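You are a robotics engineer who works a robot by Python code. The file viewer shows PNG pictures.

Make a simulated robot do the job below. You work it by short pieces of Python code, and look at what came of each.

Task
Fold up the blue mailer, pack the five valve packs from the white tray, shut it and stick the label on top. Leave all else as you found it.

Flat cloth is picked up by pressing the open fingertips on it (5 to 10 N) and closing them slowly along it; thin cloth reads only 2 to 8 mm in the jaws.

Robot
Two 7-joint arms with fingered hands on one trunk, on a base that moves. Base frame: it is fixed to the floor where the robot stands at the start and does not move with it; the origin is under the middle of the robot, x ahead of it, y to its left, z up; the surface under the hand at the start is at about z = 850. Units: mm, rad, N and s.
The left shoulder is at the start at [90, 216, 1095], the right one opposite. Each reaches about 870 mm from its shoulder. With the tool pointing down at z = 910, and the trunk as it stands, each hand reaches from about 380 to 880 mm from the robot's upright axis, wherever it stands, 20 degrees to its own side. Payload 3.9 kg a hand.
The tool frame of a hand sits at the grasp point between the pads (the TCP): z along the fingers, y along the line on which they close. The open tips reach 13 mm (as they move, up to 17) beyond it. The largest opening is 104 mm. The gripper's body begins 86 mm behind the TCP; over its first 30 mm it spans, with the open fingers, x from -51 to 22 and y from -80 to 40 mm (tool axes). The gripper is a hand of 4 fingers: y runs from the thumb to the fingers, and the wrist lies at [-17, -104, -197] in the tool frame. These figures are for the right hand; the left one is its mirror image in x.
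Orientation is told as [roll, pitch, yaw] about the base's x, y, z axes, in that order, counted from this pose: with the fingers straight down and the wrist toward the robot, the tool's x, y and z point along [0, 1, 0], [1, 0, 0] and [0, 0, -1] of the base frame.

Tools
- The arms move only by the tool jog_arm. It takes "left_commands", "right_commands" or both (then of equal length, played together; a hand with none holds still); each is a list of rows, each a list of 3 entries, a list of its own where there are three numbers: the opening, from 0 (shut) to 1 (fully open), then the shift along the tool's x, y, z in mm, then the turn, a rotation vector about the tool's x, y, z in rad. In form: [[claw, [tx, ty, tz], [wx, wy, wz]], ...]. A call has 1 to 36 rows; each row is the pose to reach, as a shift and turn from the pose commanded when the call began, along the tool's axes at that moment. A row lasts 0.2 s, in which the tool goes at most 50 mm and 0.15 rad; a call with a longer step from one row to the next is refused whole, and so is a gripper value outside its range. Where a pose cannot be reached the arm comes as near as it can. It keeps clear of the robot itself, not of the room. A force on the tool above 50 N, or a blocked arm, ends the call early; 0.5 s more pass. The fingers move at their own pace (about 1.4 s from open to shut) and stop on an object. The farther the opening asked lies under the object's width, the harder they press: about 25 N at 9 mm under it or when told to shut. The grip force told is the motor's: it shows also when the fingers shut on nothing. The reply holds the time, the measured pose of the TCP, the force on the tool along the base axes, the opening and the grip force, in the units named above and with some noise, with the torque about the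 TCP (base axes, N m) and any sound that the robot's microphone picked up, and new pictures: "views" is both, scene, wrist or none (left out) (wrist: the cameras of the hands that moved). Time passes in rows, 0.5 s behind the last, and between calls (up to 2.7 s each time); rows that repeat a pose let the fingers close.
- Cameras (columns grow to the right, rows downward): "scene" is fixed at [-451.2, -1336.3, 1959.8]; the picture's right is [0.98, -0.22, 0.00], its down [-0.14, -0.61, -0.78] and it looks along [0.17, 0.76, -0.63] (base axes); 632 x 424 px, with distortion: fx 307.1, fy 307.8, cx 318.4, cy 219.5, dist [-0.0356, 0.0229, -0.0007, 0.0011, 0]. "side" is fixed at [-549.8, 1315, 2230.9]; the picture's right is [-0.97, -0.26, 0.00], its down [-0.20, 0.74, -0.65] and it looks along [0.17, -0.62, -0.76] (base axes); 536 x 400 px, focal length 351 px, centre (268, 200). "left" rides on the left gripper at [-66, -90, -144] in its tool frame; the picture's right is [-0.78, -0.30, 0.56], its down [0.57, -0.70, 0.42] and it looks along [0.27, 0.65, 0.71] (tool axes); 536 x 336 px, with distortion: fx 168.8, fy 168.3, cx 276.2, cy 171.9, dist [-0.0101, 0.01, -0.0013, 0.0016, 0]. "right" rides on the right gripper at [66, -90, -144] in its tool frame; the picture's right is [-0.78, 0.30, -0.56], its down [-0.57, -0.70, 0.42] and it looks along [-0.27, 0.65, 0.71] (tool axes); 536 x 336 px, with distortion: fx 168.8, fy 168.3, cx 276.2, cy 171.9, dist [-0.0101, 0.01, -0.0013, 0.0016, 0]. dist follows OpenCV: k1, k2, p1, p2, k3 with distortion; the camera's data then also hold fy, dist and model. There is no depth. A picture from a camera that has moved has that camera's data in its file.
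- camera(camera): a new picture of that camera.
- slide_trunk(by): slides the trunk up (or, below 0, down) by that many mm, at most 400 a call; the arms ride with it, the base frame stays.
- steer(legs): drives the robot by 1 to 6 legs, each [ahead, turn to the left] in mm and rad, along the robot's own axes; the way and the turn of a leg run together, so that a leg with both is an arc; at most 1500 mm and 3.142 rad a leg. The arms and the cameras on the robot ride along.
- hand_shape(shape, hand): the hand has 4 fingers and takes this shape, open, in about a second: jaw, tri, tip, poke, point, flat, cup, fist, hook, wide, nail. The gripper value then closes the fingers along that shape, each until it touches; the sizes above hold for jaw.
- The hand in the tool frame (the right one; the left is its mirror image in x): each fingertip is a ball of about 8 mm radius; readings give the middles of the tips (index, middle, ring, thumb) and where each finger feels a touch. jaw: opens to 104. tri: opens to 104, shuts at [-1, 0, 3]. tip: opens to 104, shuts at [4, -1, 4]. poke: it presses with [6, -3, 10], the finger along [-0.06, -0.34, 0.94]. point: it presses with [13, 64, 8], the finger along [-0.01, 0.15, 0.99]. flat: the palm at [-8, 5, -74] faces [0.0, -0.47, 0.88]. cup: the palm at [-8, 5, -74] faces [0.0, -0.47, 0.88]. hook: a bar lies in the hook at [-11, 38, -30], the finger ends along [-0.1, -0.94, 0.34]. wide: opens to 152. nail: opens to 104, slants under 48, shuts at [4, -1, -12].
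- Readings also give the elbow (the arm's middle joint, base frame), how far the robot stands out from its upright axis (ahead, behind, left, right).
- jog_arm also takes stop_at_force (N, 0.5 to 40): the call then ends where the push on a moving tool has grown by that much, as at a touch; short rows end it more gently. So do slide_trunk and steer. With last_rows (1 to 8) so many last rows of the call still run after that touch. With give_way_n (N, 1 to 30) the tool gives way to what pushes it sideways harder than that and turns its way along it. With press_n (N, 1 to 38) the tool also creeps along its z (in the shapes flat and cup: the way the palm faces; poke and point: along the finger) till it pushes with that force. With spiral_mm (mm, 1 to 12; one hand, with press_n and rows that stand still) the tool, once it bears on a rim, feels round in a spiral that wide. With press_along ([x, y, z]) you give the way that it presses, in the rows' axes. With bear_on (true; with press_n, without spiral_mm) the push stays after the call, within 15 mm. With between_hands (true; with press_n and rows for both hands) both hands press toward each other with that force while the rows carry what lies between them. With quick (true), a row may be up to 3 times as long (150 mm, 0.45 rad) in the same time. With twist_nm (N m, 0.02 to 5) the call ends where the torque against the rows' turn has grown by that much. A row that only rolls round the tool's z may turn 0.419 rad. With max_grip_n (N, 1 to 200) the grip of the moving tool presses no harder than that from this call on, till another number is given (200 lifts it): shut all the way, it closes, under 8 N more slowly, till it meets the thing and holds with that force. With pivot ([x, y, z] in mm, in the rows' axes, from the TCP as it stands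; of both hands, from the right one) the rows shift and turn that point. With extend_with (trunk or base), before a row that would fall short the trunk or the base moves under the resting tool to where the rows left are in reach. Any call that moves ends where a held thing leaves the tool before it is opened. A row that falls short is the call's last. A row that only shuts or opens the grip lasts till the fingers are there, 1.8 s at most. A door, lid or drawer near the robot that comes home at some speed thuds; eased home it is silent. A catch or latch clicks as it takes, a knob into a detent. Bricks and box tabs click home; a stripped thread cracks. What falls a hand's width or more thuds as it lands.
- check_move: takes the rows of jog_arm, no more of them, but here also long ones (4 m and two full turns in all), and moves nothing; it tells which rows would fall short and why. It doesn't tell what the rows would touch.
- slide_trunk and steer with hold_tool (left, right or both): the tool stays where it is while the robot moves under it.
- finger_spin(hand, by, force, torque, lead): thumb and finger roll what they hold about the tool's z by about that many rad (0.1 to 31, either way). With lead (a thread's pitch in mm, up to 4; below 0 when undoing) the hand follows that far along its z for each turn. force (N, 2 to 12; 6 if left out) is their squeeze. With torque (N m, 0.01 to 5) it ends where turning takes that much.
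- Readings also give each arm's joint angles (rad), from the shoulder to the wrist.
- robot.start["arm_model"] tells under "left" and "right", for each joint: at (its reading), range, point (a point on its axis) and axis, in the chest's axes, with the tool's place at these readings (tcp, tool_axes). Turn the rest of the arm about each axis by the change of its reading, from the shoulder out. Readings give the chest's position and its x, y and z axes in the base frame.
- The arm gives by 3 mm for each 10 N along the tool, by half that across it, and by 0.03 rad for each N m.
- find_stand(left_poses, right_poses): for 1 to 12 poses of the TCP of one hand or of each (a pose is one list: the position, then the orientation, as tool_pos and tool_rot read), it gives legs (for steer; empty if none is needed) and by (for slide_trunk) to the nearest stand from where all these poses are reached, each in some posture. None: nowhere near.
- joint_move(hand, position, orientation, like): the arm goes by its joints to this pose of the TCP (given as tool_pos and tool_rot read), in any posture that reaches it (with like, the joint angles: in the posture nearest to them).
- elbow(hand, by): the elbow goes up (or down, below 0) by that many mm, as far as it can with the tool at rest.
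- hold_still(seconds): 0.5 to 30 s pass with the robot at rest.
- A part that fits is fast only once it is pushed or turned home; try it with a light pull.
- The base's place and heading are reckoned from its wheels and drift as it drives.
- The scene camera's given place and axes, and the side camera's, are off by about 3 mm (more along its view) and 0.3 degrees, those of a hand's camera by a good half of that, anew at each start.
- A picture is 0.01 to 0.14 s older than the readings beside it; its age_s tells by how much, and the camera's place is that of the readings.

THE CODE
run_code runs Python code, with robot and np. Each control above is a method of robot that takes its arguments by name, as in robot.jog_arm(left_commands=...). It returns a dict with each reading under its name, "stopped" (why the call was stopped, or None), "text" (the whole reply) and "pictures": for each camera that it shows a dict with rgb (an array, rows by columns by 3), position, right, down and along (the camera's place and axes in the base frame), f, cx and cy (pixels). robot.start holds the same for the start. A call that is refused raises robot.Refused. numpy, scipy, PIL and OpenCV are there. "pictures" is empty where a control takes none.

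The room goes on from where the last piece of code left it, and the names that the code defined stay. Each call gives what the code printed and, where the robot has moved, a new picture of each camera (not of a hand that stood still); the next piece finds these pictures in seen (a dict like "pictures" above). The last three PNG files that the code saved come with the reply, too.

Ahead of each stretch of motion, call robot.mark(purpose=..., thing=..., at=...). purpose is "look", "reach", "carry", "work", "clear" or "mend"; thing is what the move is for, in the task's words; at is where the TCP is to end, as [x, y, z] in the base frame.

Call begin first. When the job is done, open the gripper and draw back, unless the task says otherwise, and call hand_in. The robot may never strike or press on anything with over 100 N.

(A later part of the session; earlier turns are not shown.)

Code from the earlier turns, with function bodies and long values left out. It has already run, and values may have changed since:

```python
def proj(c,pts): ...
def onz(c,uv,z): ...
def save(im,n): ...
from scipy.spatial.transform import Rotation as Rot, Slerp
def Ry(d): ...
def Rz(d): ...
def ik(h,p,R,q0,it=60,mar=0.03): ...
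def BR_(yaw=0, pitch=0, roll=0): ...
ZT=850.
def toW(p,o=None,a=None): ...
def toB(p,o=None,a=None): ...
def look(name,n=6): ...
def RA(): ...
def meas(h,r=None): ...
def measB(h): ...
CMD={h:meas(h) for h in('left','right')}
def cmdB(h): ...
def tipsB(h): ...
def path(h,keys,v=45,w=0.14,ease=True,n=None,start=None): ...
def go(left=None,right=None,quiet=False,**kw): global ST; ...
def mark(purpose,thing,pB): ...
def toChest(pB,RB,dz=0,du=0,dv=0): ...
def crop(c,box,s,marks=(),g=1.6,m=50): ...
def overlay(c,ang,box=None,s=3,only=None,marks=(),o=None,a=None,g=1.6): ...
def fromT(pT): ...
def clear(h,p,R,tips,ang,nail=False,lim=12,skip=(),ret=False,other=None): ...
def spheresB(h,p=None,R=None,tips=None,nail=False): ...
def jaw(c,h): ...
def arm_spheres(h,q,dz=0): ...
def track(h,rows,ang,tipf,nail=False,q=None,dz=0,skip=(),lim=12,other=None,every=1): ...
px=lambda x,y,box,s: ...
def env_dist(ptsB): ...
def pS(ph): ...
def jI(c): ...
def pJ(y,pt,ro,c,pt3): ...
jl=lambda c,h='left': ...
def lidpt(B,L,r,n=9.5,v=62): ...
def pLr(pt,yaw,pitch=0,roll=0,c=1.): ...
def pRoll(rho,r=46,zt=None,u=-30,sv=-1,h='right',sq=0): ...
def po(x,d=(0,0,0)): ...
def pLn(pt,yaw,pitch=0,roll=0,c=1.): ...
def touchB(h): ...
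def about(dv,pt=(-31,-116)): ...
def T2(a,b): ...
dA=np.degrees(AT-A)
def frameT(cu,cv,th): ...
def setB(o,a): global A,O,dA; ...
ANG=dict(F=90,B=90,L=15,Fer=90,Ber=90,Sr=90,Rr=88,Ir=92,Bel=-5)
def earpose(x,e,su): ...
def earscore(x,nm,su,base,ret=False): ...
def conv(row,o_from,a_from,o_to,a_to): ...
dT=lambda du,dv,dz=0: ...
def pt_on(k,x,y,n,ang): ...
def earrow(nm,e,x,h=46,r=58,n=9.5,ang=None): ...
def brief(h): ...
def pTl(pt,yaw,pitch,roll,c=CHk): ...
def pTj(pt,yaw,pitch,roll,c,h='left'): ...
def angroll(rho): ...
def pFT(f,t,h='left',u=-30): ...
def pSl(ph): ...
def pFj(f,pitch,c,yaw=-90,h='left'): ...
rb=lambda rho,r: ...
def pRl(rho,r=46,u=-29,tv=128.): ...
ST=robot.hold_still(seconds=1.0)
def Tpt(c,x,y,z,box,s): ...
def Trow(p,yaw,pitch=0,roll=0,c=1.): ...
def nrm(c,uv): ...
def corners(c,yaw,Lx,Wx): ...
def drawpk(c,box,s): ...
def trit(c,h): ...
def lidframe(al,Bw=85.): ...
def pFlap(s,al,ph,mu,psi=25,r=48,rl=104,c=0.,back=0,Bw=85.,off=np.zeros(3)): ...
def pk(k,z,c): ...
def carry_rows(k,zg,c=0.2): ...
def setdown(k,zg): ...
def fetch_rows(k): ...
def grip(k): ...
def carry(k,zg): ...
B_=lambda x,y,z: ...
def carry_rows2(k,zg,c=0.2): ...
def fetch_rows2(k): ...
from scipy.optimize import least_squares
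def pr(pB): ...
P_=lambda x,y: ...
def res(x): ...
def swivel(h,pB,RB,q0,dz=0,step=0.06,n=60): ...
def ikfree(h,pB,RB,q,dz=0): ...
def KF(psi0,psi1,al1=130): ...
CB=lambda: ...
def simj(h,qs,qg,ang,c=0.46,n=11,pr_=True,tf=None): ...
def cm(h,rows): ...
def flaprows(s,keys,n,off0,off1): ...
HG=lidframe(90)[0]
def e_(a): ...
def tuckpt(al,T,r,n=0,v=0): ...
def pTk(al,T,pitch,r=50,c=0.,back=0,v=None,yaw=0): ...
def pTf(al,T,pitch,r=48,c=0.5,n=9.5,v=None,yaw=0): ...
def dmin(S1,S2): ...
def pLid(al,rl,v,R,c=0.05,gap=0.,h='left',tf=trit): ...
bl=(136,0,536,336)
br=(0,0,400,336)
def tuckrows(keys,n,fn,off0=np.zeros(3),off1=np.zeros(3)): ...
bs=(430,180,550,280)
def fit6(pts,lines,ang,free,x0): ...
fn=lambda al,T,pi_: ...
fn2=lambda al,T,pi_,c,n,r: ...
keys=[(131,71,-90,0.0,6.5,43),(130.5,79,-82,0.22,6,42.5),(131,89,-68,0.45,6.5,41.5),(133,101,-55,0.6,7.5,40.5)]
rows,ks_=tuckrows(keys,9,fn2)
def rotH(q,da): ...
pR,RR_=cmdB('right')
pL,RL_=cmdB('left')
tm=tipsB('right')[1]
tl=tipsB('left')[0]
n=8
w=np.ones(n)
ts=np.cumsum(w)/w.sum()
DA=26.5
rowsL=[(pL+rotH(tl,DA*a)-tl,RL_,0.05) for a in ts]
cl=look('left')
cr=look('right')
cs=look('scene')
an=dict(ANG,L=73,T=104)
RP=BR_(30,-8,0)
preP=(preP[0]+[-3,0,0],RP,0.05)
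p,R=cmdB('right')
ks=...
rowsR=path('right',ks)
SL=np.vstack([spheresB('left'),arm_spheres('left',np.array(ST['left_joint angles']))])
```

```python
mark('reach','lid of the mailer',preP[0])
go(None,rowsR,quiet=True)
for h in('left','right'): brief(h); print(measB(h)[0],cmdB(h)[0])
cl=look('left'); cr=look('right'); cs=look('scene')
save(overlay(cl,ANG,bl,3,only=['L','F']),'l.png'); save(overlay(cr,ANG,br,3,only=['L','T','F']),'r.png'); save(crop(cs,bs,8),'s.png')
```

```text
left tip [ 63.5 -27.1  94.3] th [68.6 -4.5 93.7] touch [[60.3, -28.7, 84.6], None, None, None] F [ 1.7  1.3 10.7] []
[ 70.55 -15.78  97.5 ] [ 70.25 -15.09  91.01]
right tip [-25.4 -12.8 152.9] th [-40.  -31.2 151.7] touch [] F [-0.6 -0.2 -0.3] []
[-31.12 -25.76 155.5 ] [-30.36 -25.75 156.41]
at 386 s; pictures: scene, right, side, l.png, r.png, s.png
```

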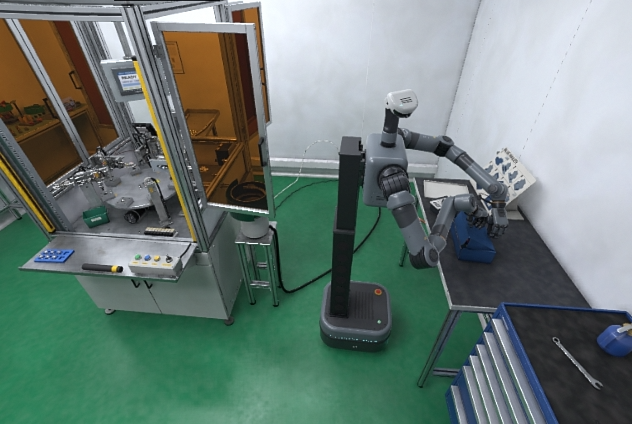

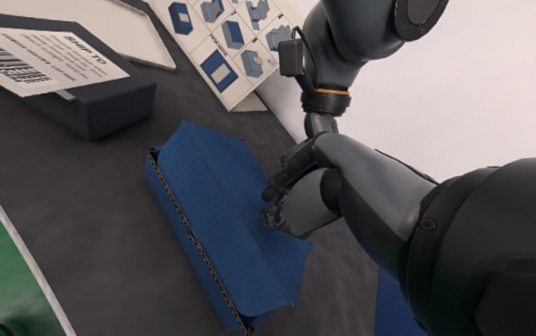

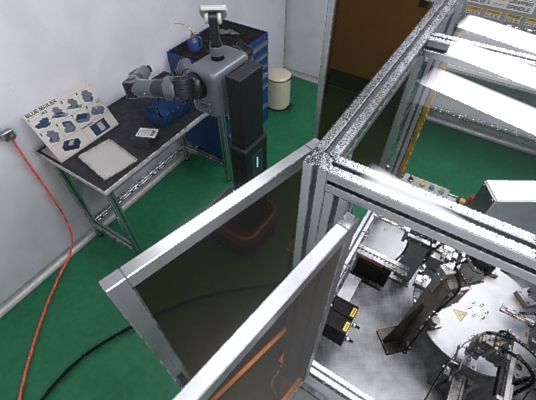

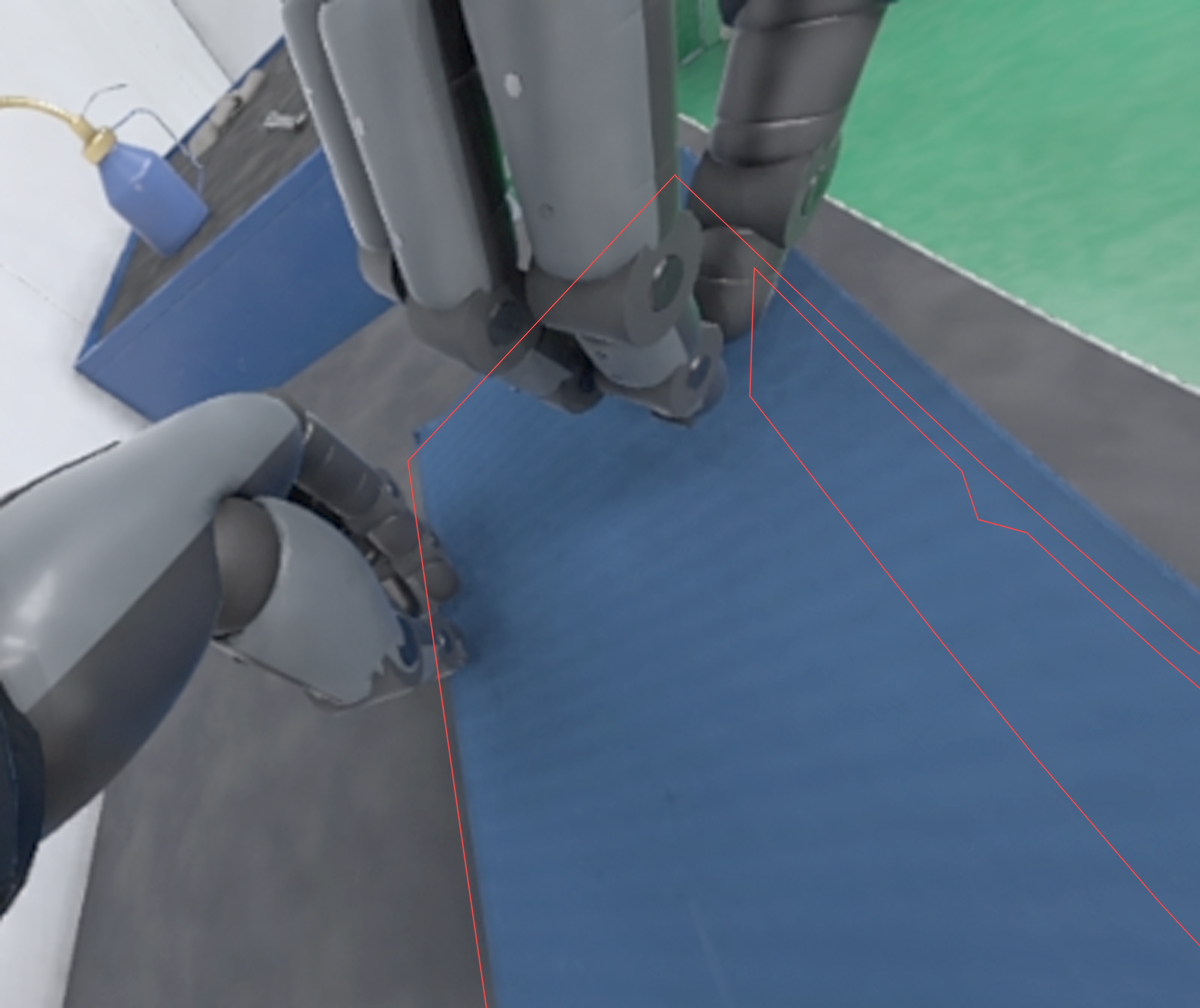

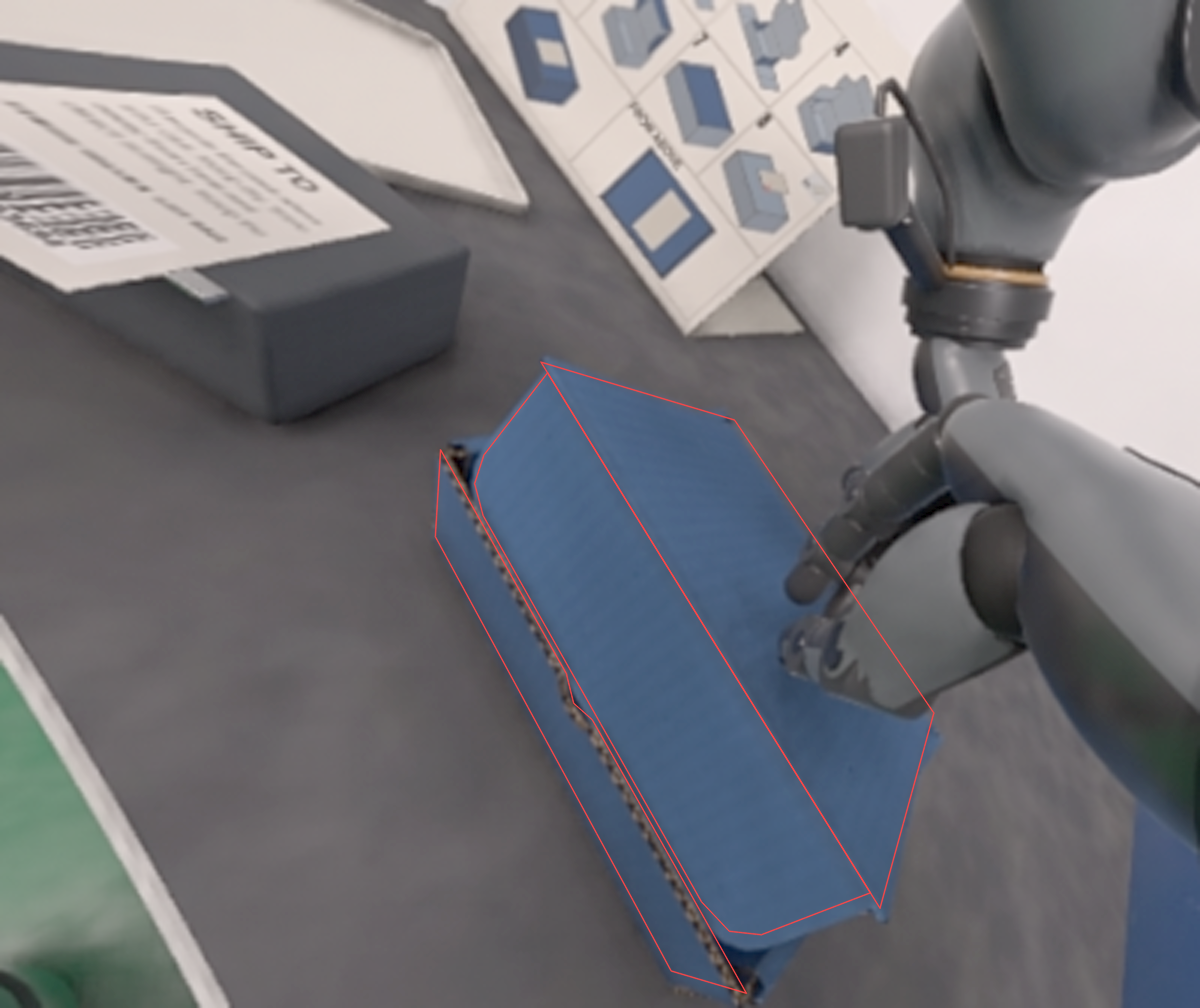

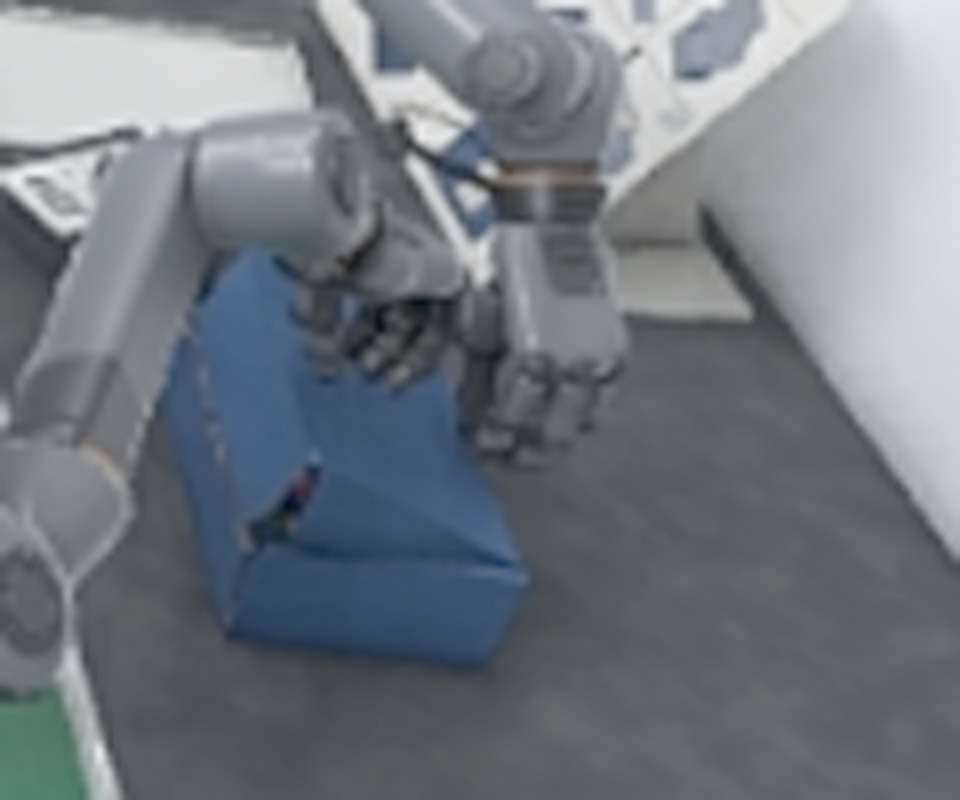

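```python
p,R=cmdB('right'); RP2=BR_(30,0,0); sl_=Slerp([0,1],Rot.from_matrix([R,RP2]))
als=[157.5,162,167,172,176,179,181,182.5,184]
rowsR=[pLid(a,130,-20,sl_(min(1,(i+1)/5)).as_matrix(),h='right',tf=jaw) for i,a in enumerate(als)]
rowsR=[(r[0]+[-3,0,0],r[1],r[2]) for r in rowsR]
mark('work','lid of the mailer',rowsR[-2][0])
go(None,rowsR,quiet=True,stop_at_force=13)
for h in('left','right'): brief(h); print(measB(h)[0],cmdB(h)[0])
print(ST['text'][-400:])
cl=look('left'); cr=look('right'); cs=look('scene')
an=dict(ANG,L=93,T=100)
save(overlay(cl,an,bl,3,only=['L','F']),'l.png'); save(overlay(cr,an,br,3,only=['L','F']),'r.png'); save(crop(cs,bs,8),'s.png')
```

```text
STOP stopped in row 9 (right hand): the force on the tool changed by as much as was asked; the commanded pose now lies on the row's line, as far along as the tool got
left tip [ 60.5 -26.1  87.5] th [65.5 -4.3 87.2] touch [] F [0.1 0.9 0.1] ["stopped in row 9 (right hand): the force on the tool changed by as much as was asked; the commanded pose now lies on the row's line, as far along as the tool got"]
[ 67.68 -14.76  90.8 ] [ 70.25 -15.09  91.01]
right tip [-47.2  -7.5  83.7] th [-61.8 -26.   85.5] touch [[-48.4, -5.8, 74.8], [-37.6, -29.8, 76.1], None, None] F [-0.2  0.8  2.9] ["stopped in row 9 (right hand): the force on the tool changed by as much as was asked; the commanded pose now lies on the row's line, as far along as the tool got"]
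[-52.49 -20.28  87.8 ] [-52.49 -20.28  87.8 ]
 y, heading: [59.3, -168.6, -0.34]
stands out: [674.0, 241.0, 367.0, 437.0]
chest position: [62.9, -168.5, 1305.0]
chest axes: [[0.9431, -0.3325, 0.0003], [0.3325, 0.9431, 0.0], [-0.0002, 0.0001, 1.0]]
stops so far: 2, the hardest at 52 N
stopped in row 9 (right hand): the force on the tool changed by as much as was asked; the commanded pose now lies on the row's line, as far along as the tool got
at 390 s; pictures: scene, right, left, side, l.png, r.png, s.png
```

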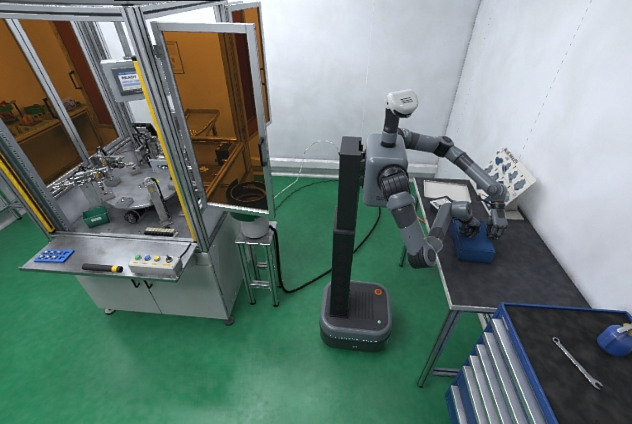

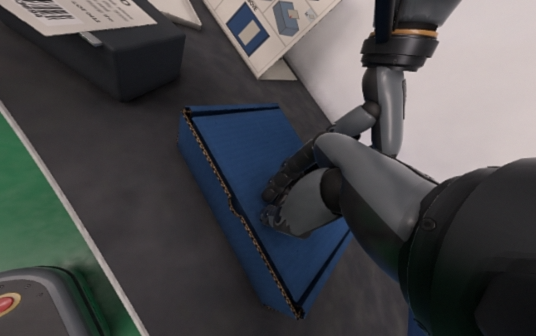

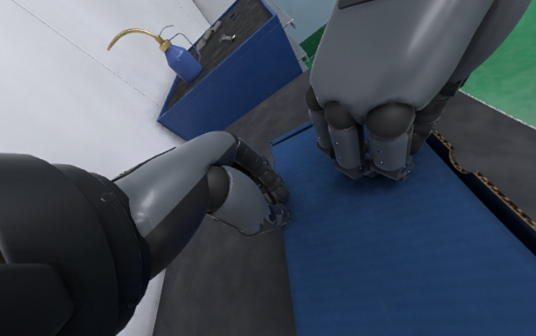

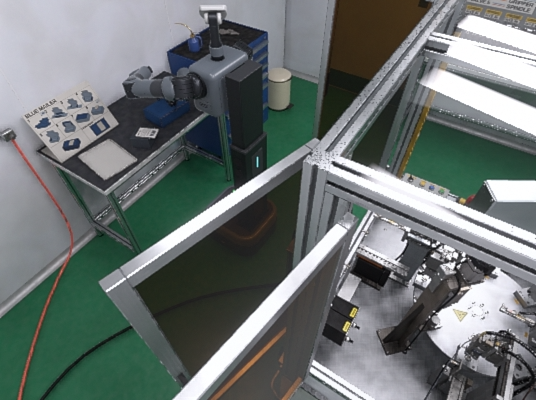

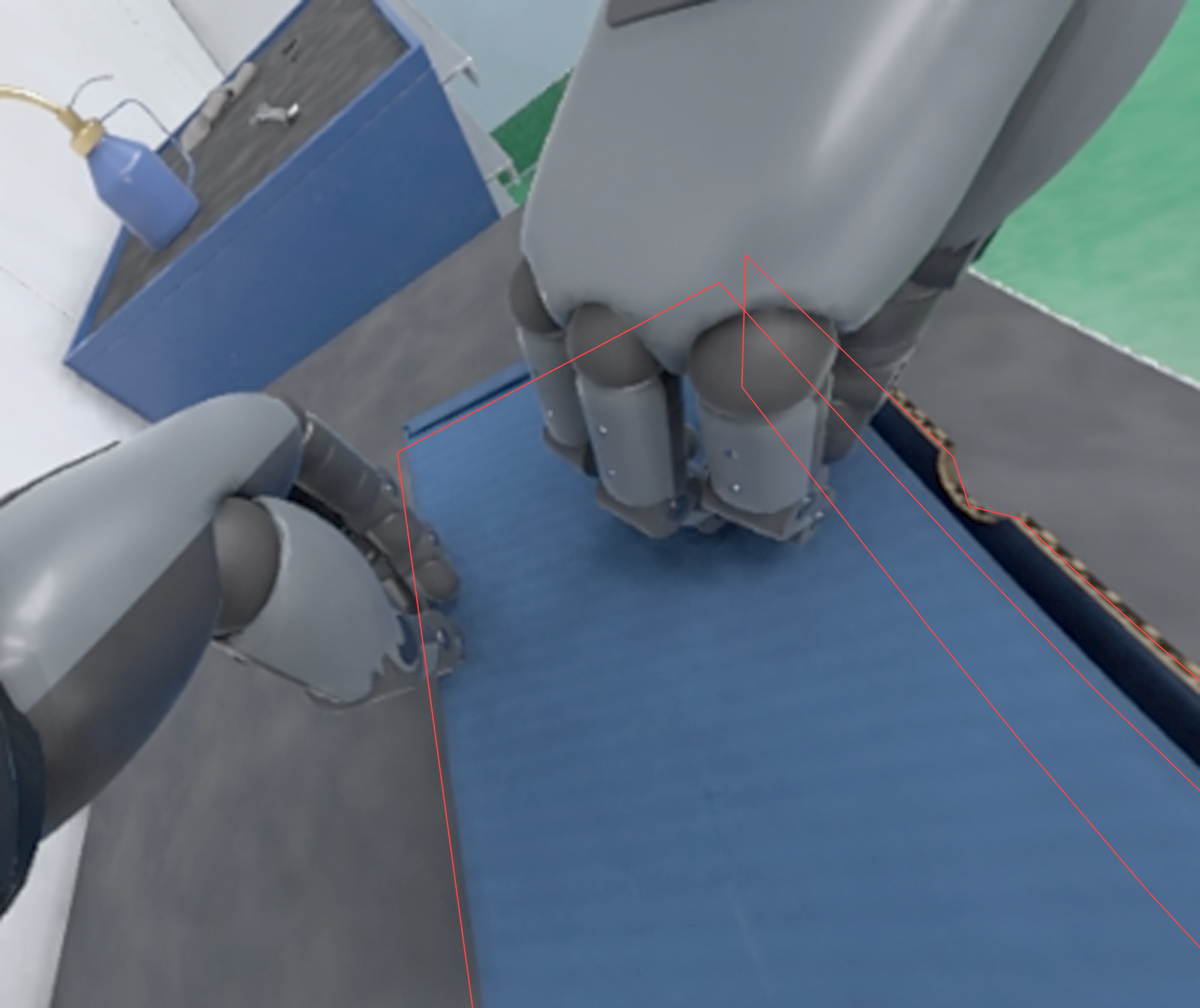

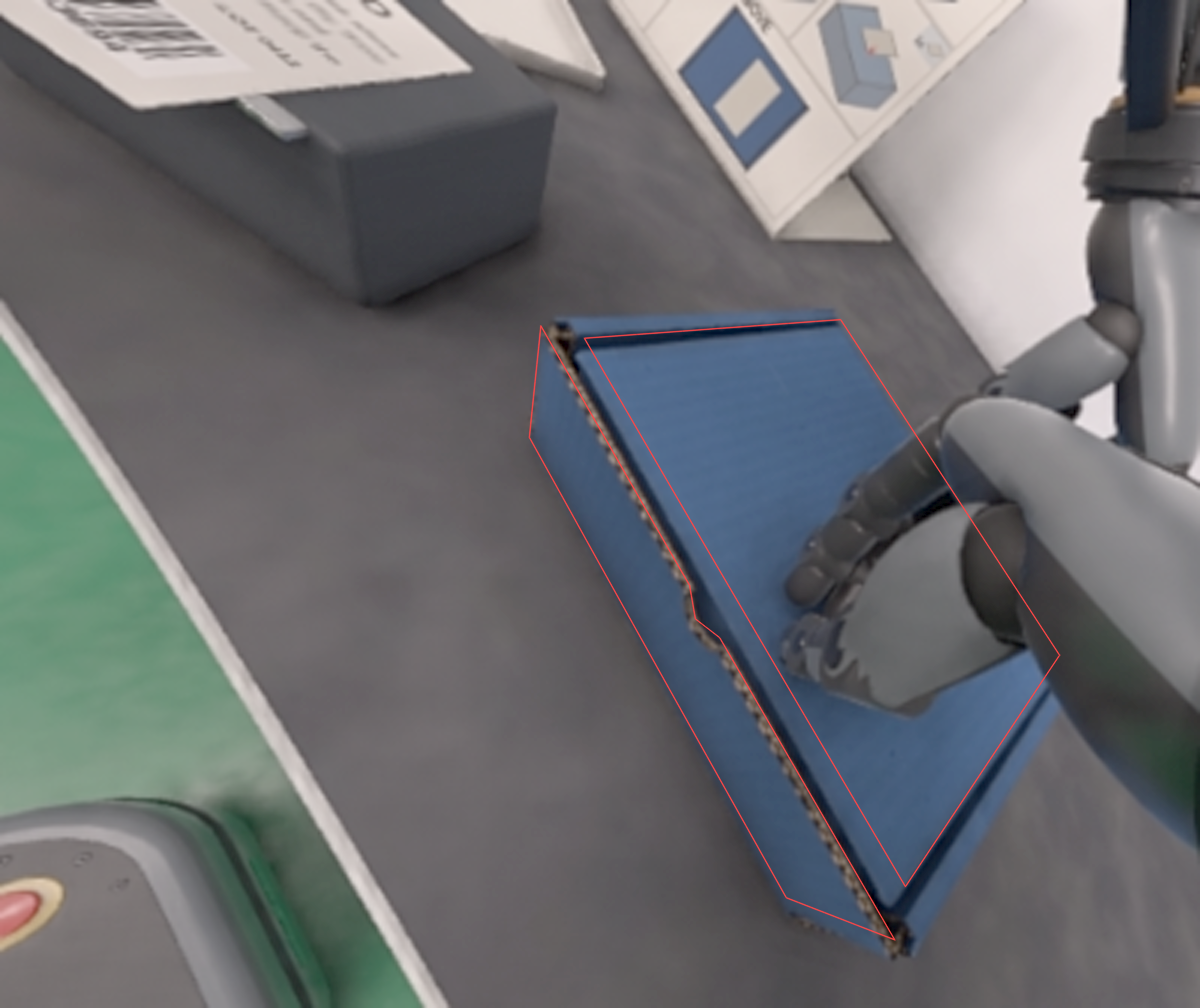

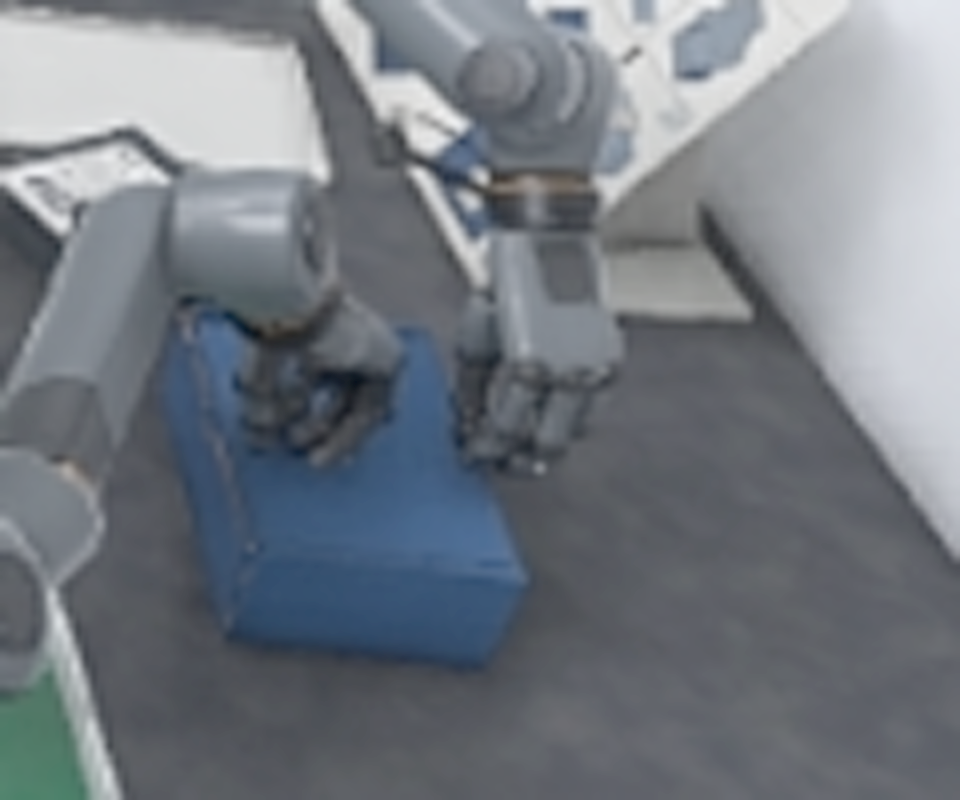

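```python
cd=look('side')
ANG.update(B=88,L=93,T=92)
LAB=np.array([[-137,290,73.],[-168,360,73],[-62,407,73],[-30,337,73]])
mk=[fromT(p) for p in LAB]
print(np.array(mk).round(0))
a=crop(cs,(420,188,465,222),20,mk); b=crop(cd,(125,118,170,152),20,mk)
save(np.hstack([a,b]),'s.png')
save(crop(cr,(200,0,345,90),10),'r.png')
```

```text
[[-146.  204.   73.]
 [-181.  271.   73.]
 [ -79.  326.   73.]
 [ -42.  258.   73.]]
at 390 s; pictures: s.png, r.png
```

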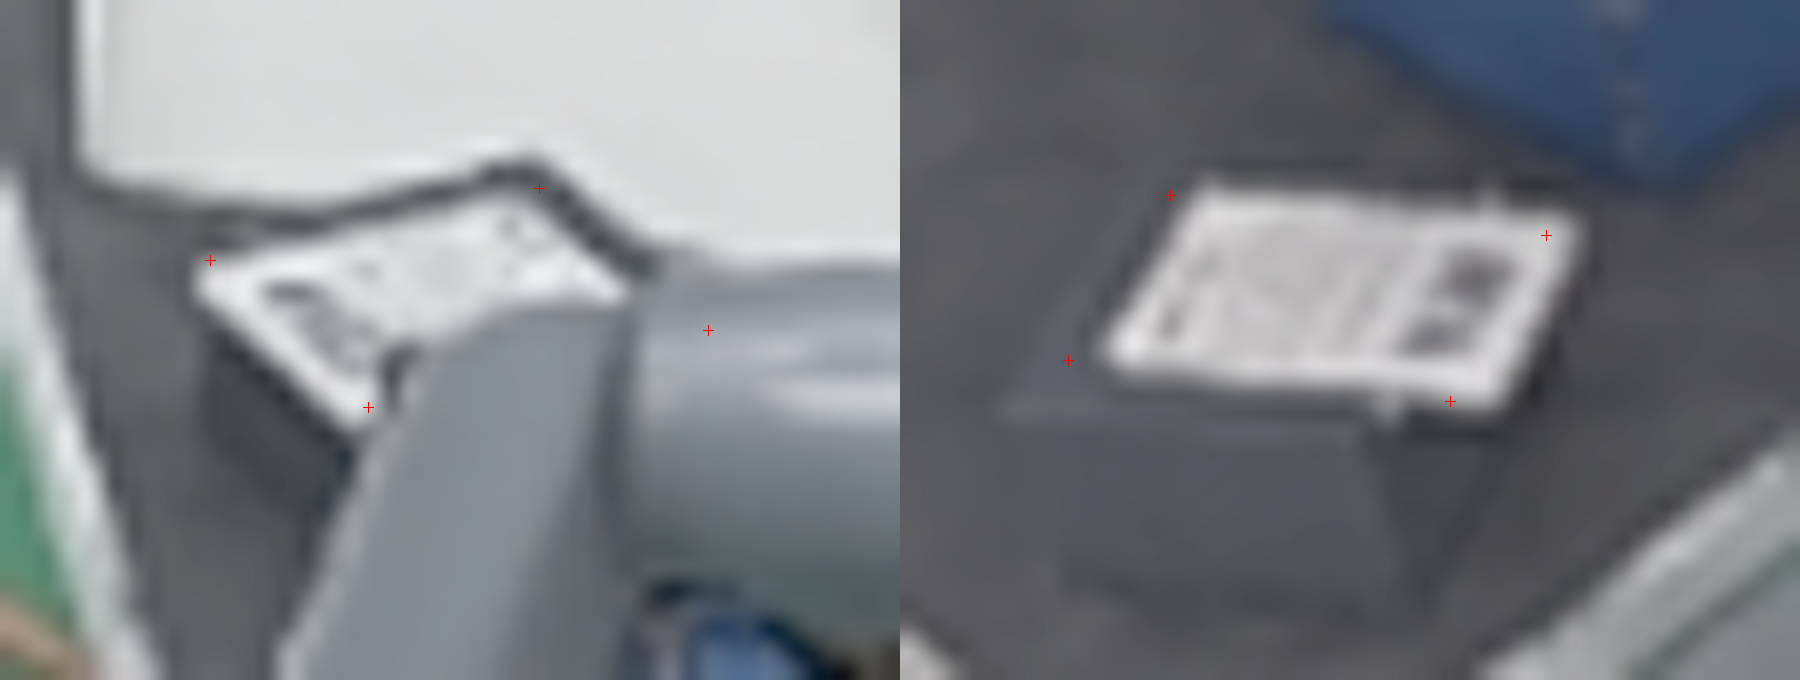

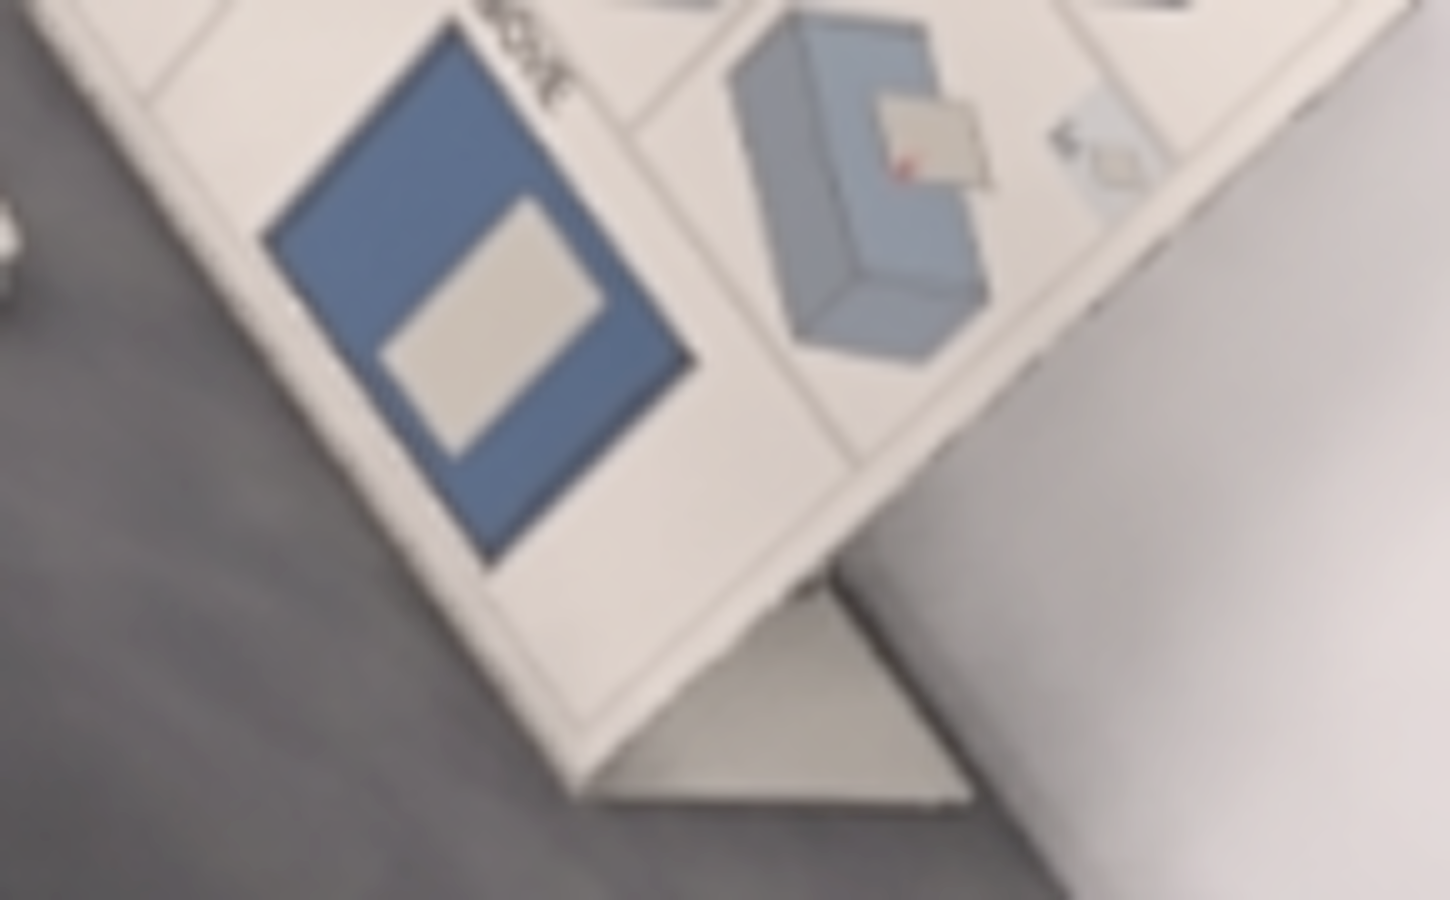

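```python
b_s=(420,188,465,222); b_d=(125,118,170,152)
def labc(x):
    c=np.array([x[0],x[1],x[2]]); Rm=Rz(x[3])@Ry(x[6] if len(x)>6 else 0); L_,W_=x[4]/2,x[5]/2
    return {k:c+Rm@np.array(v) for k,v in dict(FR=(-L_,-W_,0),FL=(-L_,W_,0),BL=(L_,W_,0),BR=(L_,-W_,0)).items()}
lobs=[(cr,'FR',px(137,108,br,3),1),(cr,'BR',px(471,70,br,3),1),
      (cd,'FR',px(690,213,b_d,20),1),(cd,'BR',px(298,183,b_d,20),1),(cd,'FL',px(600,414,b_d,20),1),(cd,'BL',px(197,364,b_d,20),1),
      (cs,'FL',px(186,283,b_s,20),1),(cs,'BL',px(520,183,b_s,20),1),(cs,'FR',px(350,433,b_s,20),1)]
def res(x):
    C=labc(x); return np.concatenate([(proj(c,toW(C[k])).ravel()-q)*w for c,k,q,w in lobs]+[[(x[4]-114)/3,(x[5]-76)/3]])
so=least_squares(res,[-120,265,73,28,114,76]); print(so.x.round(1),so.fun.round(1)); xl=so.x
print({k:v.round(1) for k,v in labc(xl).items()},dA)
print('dispenser top corners',toB(onz(cr,[px(345,155,br,3),px(555,103,br,3)],ZT+xl[2]-2)).round(1),'foot',toB(onz(cr,[px(370,305,br,3),px(538,232,br,3)],ZT)).round(1))
print('bar',toB(onz(cr,[px(290,137,br,3),px(307,131,br,3)],ZT+xl[2]-1)).round(1))
```

```text
[-118.9  257.3   73.9   29.7  115.7   77.3] [-0.1  0.1 -0.   0.  -0.6  0.5  0.1  0.5 -0.5 -1.1  0.4 -0.2  0.2 -0.5 -0.3  0.6  0.4 -0.6  0.6  0.4]
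{'FR': array([-150. ,  195. ,   73.9]), 'FL': array([-188.3,  262.1,   73.9]), 'BL': array([-87.9, 319.5,  73.9]), 'BR': array([-49.5, 252.4,  73.9])} 3.9542076810972007
dispenser top corners [[-109.8  193.7   71.9]
 [ -16.2  248.4   71.9]] foot [[-108.4  196.4    0. ]
 [ -15.3  246.6    0. ]]
bar [[-121.6  196.4   72.9]
 [-116.5  200.4   72.9]]
at 390 s; pictures: none, as the robot has not moved
```

```python
def pLab(s,dz=0,pitch=-76,c=0.35,x=None):
    x=xl if x is None else x; e=Rz(x[3])@np.array([1.,0,0]); R=BR_(x[3],pitch,0)
    return (np.array(x[:3])+s*e+[0,0,dz]-3.5*R[:,2],R,c)
CMD['left']=meas('left'); p,R=cmdB('left')
preL=pLab(-84,2)
ks=[(p+[2,12,28],R,0.05),(np.array([10,120,175.]),BR_(-50,-18,0),0.1),(np.array([-110,185,190.]),BR_(-10,-45,0),0.25),(np.array([-198,205,125.]),BR_(22,-68,0),0.35),preL]
rowsL=path('left',ks); print(len(rowsL),preL[0])
pr_,Rr_=cmdB('right'); RH=BR_(68,0,0); hov=(np.array([38,-22,140.]),RH,0.05)
up=(pr_+[0,-4,30],Rr_,0.05)
rowsR=path('right',[up],n=2); rowsR=rowsR+[up]*4+path('right',[hov],start=up,n=8); rowsR+=[hov]*(len(rowsL)-len(rowsR))
qL=np.array(ST['left_joint angles']); qR=np.array(ST['right_joint angles'])
for i,(a,b) in enumerate(zip(rowsL,rowsR)):
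    qL,_,_=ik('left',*toChest(a[0],a[1]),qL,60,0.05); qR,_,_=ik('right',*toChest(b[0],b[1]),qR,60,0.05)
    S1=np.vstack([spheresB('left',a[0],a[1],trit(a[2],'left')),arm_spheres('left',qL)]); S2=np.vstack([spheresB('right',b[0],b[1],jaw(b[2],'right')),arm_spheres('right',qR)])
    if i%2==0 or i==len(rowsL)-1: print(i,a[0].round(0),qL.round(1),'hands',round(dmin(S1,S2)),'armenv',round(min((v-S1[-30:,3]).min() for v in env_dist(S1[-30:,:3]).values())),clear('left',a[0],a[1],trit(a[2],'left'),ANG,lim=25))
g=pLab(-46); print(clear('left',g[0],g[1],trit(0.35,'left'),ANG,lim=25))
def pPl(tilt=21,dz=0,c=0.):
    Bk=np.array([57.5,-20,78.]); P=Bk+103.5*e_(180-tilt)+[0,0,dz]; R=BR_(0,-90+tilt,0); return (P-3.5*R[:,2],R,c)
print(cm('left',rowsL+[g,pLab(-70,70),pPl(dz=50),pPl()]),'|',cm('right',rowsR))
a=pPl(); print(a[0],clear('left',a[0],a[1],trit(0,'left'),ANG,lim=25,other=spheresB('right',np.array([45,-20,92.]),RH,jaw(.05,'right'))))
```

```text
19 [-194.8   213.92   76.79]
0 [ 69.  -7. 111.] [ 1.3  0.6 -1.4  1.3  1.9 -0.8 -0.7] hands 54 armenv 135 middle_tip/B:20 middle_tip/L:20 index_tip/L:21 thumb_tip/L:21 thumb_tip/B:23 index_tip/B:24
2 [ 55.  47. 151.] [ 1.3  1.  -1.5  1.7  1.8 -0.5 -0.4] hands 61 armenv 139 
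4 [ 21. 107. 172.] [ 1.3  1.3 -1.6  2.   1.3 -0.2  0.2] hands 80 armenv 200 
6 [-13. 139. 180.] [ 0.5  1.4 -1.   2.2  0.4 -0.3  0.8] hands 99 armenv 182 
8 [-53. 162. 186.] [-0.1  1.2 -0.5  2.3 -0.1 -0.3  1. ] hands 124 armenv 165 
10 [-93. 179. 190.] [-0.5  0.7 -0.4  2.3 -0.5 -0.3  1. ] hands 163 armenv 176 
12 [-132.  190.  186.] [-0.8  0.1 -0.3  2.3 -1.   0.   0.9] hands 208 armenv 201 
14 [-176.  197.  163.] [-1.1 -0.4 -0.4  2.2 -0.6  0.5  0.2] hands 251 armenv 209 
16 [-198.  205.  126.] [-1.1 -0.3 -0.5  2.1 -0.   0.7 -0.4] hands 277 armenv 199 
18 [-195.  214.   77.] [-0.9 -0.4 -0.3  1.7  0.1  1.1 -0.5] hands 290 armenv 159 
thumb_tip/dispenser:6 index_tip/dispenser:16 middle_tip/dispenser:16 thumb/table:25
every row is in reach | every row is in reach
[-42.39 -20.   116.35] thumb/F:7 thumb/L:12 thumb/T:12 thumb_tip/L:16 thumb_tip/T:17 thumb_tip/F:20
at 390 s; pictures: scene, side
```

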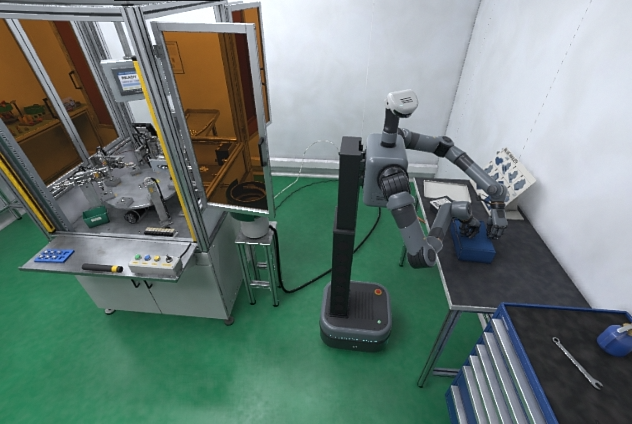

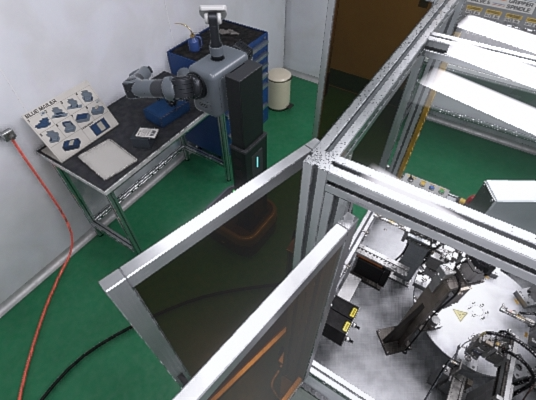

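```python
mark('reach','label',preL[0])
go(rowsL,rowsR)
cl=look('left'); cr=look('right'); cs=look('scene')
C=labc(xl)
save(crop(cl,(136,60,536,336),4,list(C.values())),'l.png'); save(overlay(cr,ANG,br,3,only=['L','F']),'r.png'); save(crop(cs,(400,170,550,290),7),'s.png')
```

```text
left pos [-195.99  212.72   75.5 ] rpy [ -0.69 -75.86  30.22] cmd [-194.8   213.92   76.79] F [ 0.13 -0.06  0.2 ] T [-0.0, 0.01, -0.02] open 36.3 grip 0.1
   tips [[-183.2, 210.4, 99.9], [-192.5, 227.6, 99.6], [-258.1, 211.9, 81.4], [-200.4, 211.0, 49.1]] q [-0.768, 0.03, -0.546, 1.834, 0.553, 1.143, -0.827] elbow [-671.62  176.92  227.9 ]
right pos [ 38.37 -23.56 138.5 ] rpy [-0.06  0.17 67.69] cmd [ 38. -22. 140.] F [-0.15 -0.17  0.1 ] T [0.0, -0.01, -0.01] open 6.9 grip 0.1
   tips [[35.1, -10.8, 134.4], [53.2, -17.7, 134.5], [69.6, -24.9, 138.6], [34.4, -33.7, 136.2]] q [0.768, 0.679, -0.831, 1.733, 1.145, -1.08, -0.202] elbow [-244.81 -366.84  310.1 ]
  > left joints allow a turn about the tool's z of: [4.887, -0.349]
  > right joints allow a turn about the tool's z of: [2.094, -1.745]
at 397 s; pictures: scene, right, left, side, l.png, r.png, s.png
```

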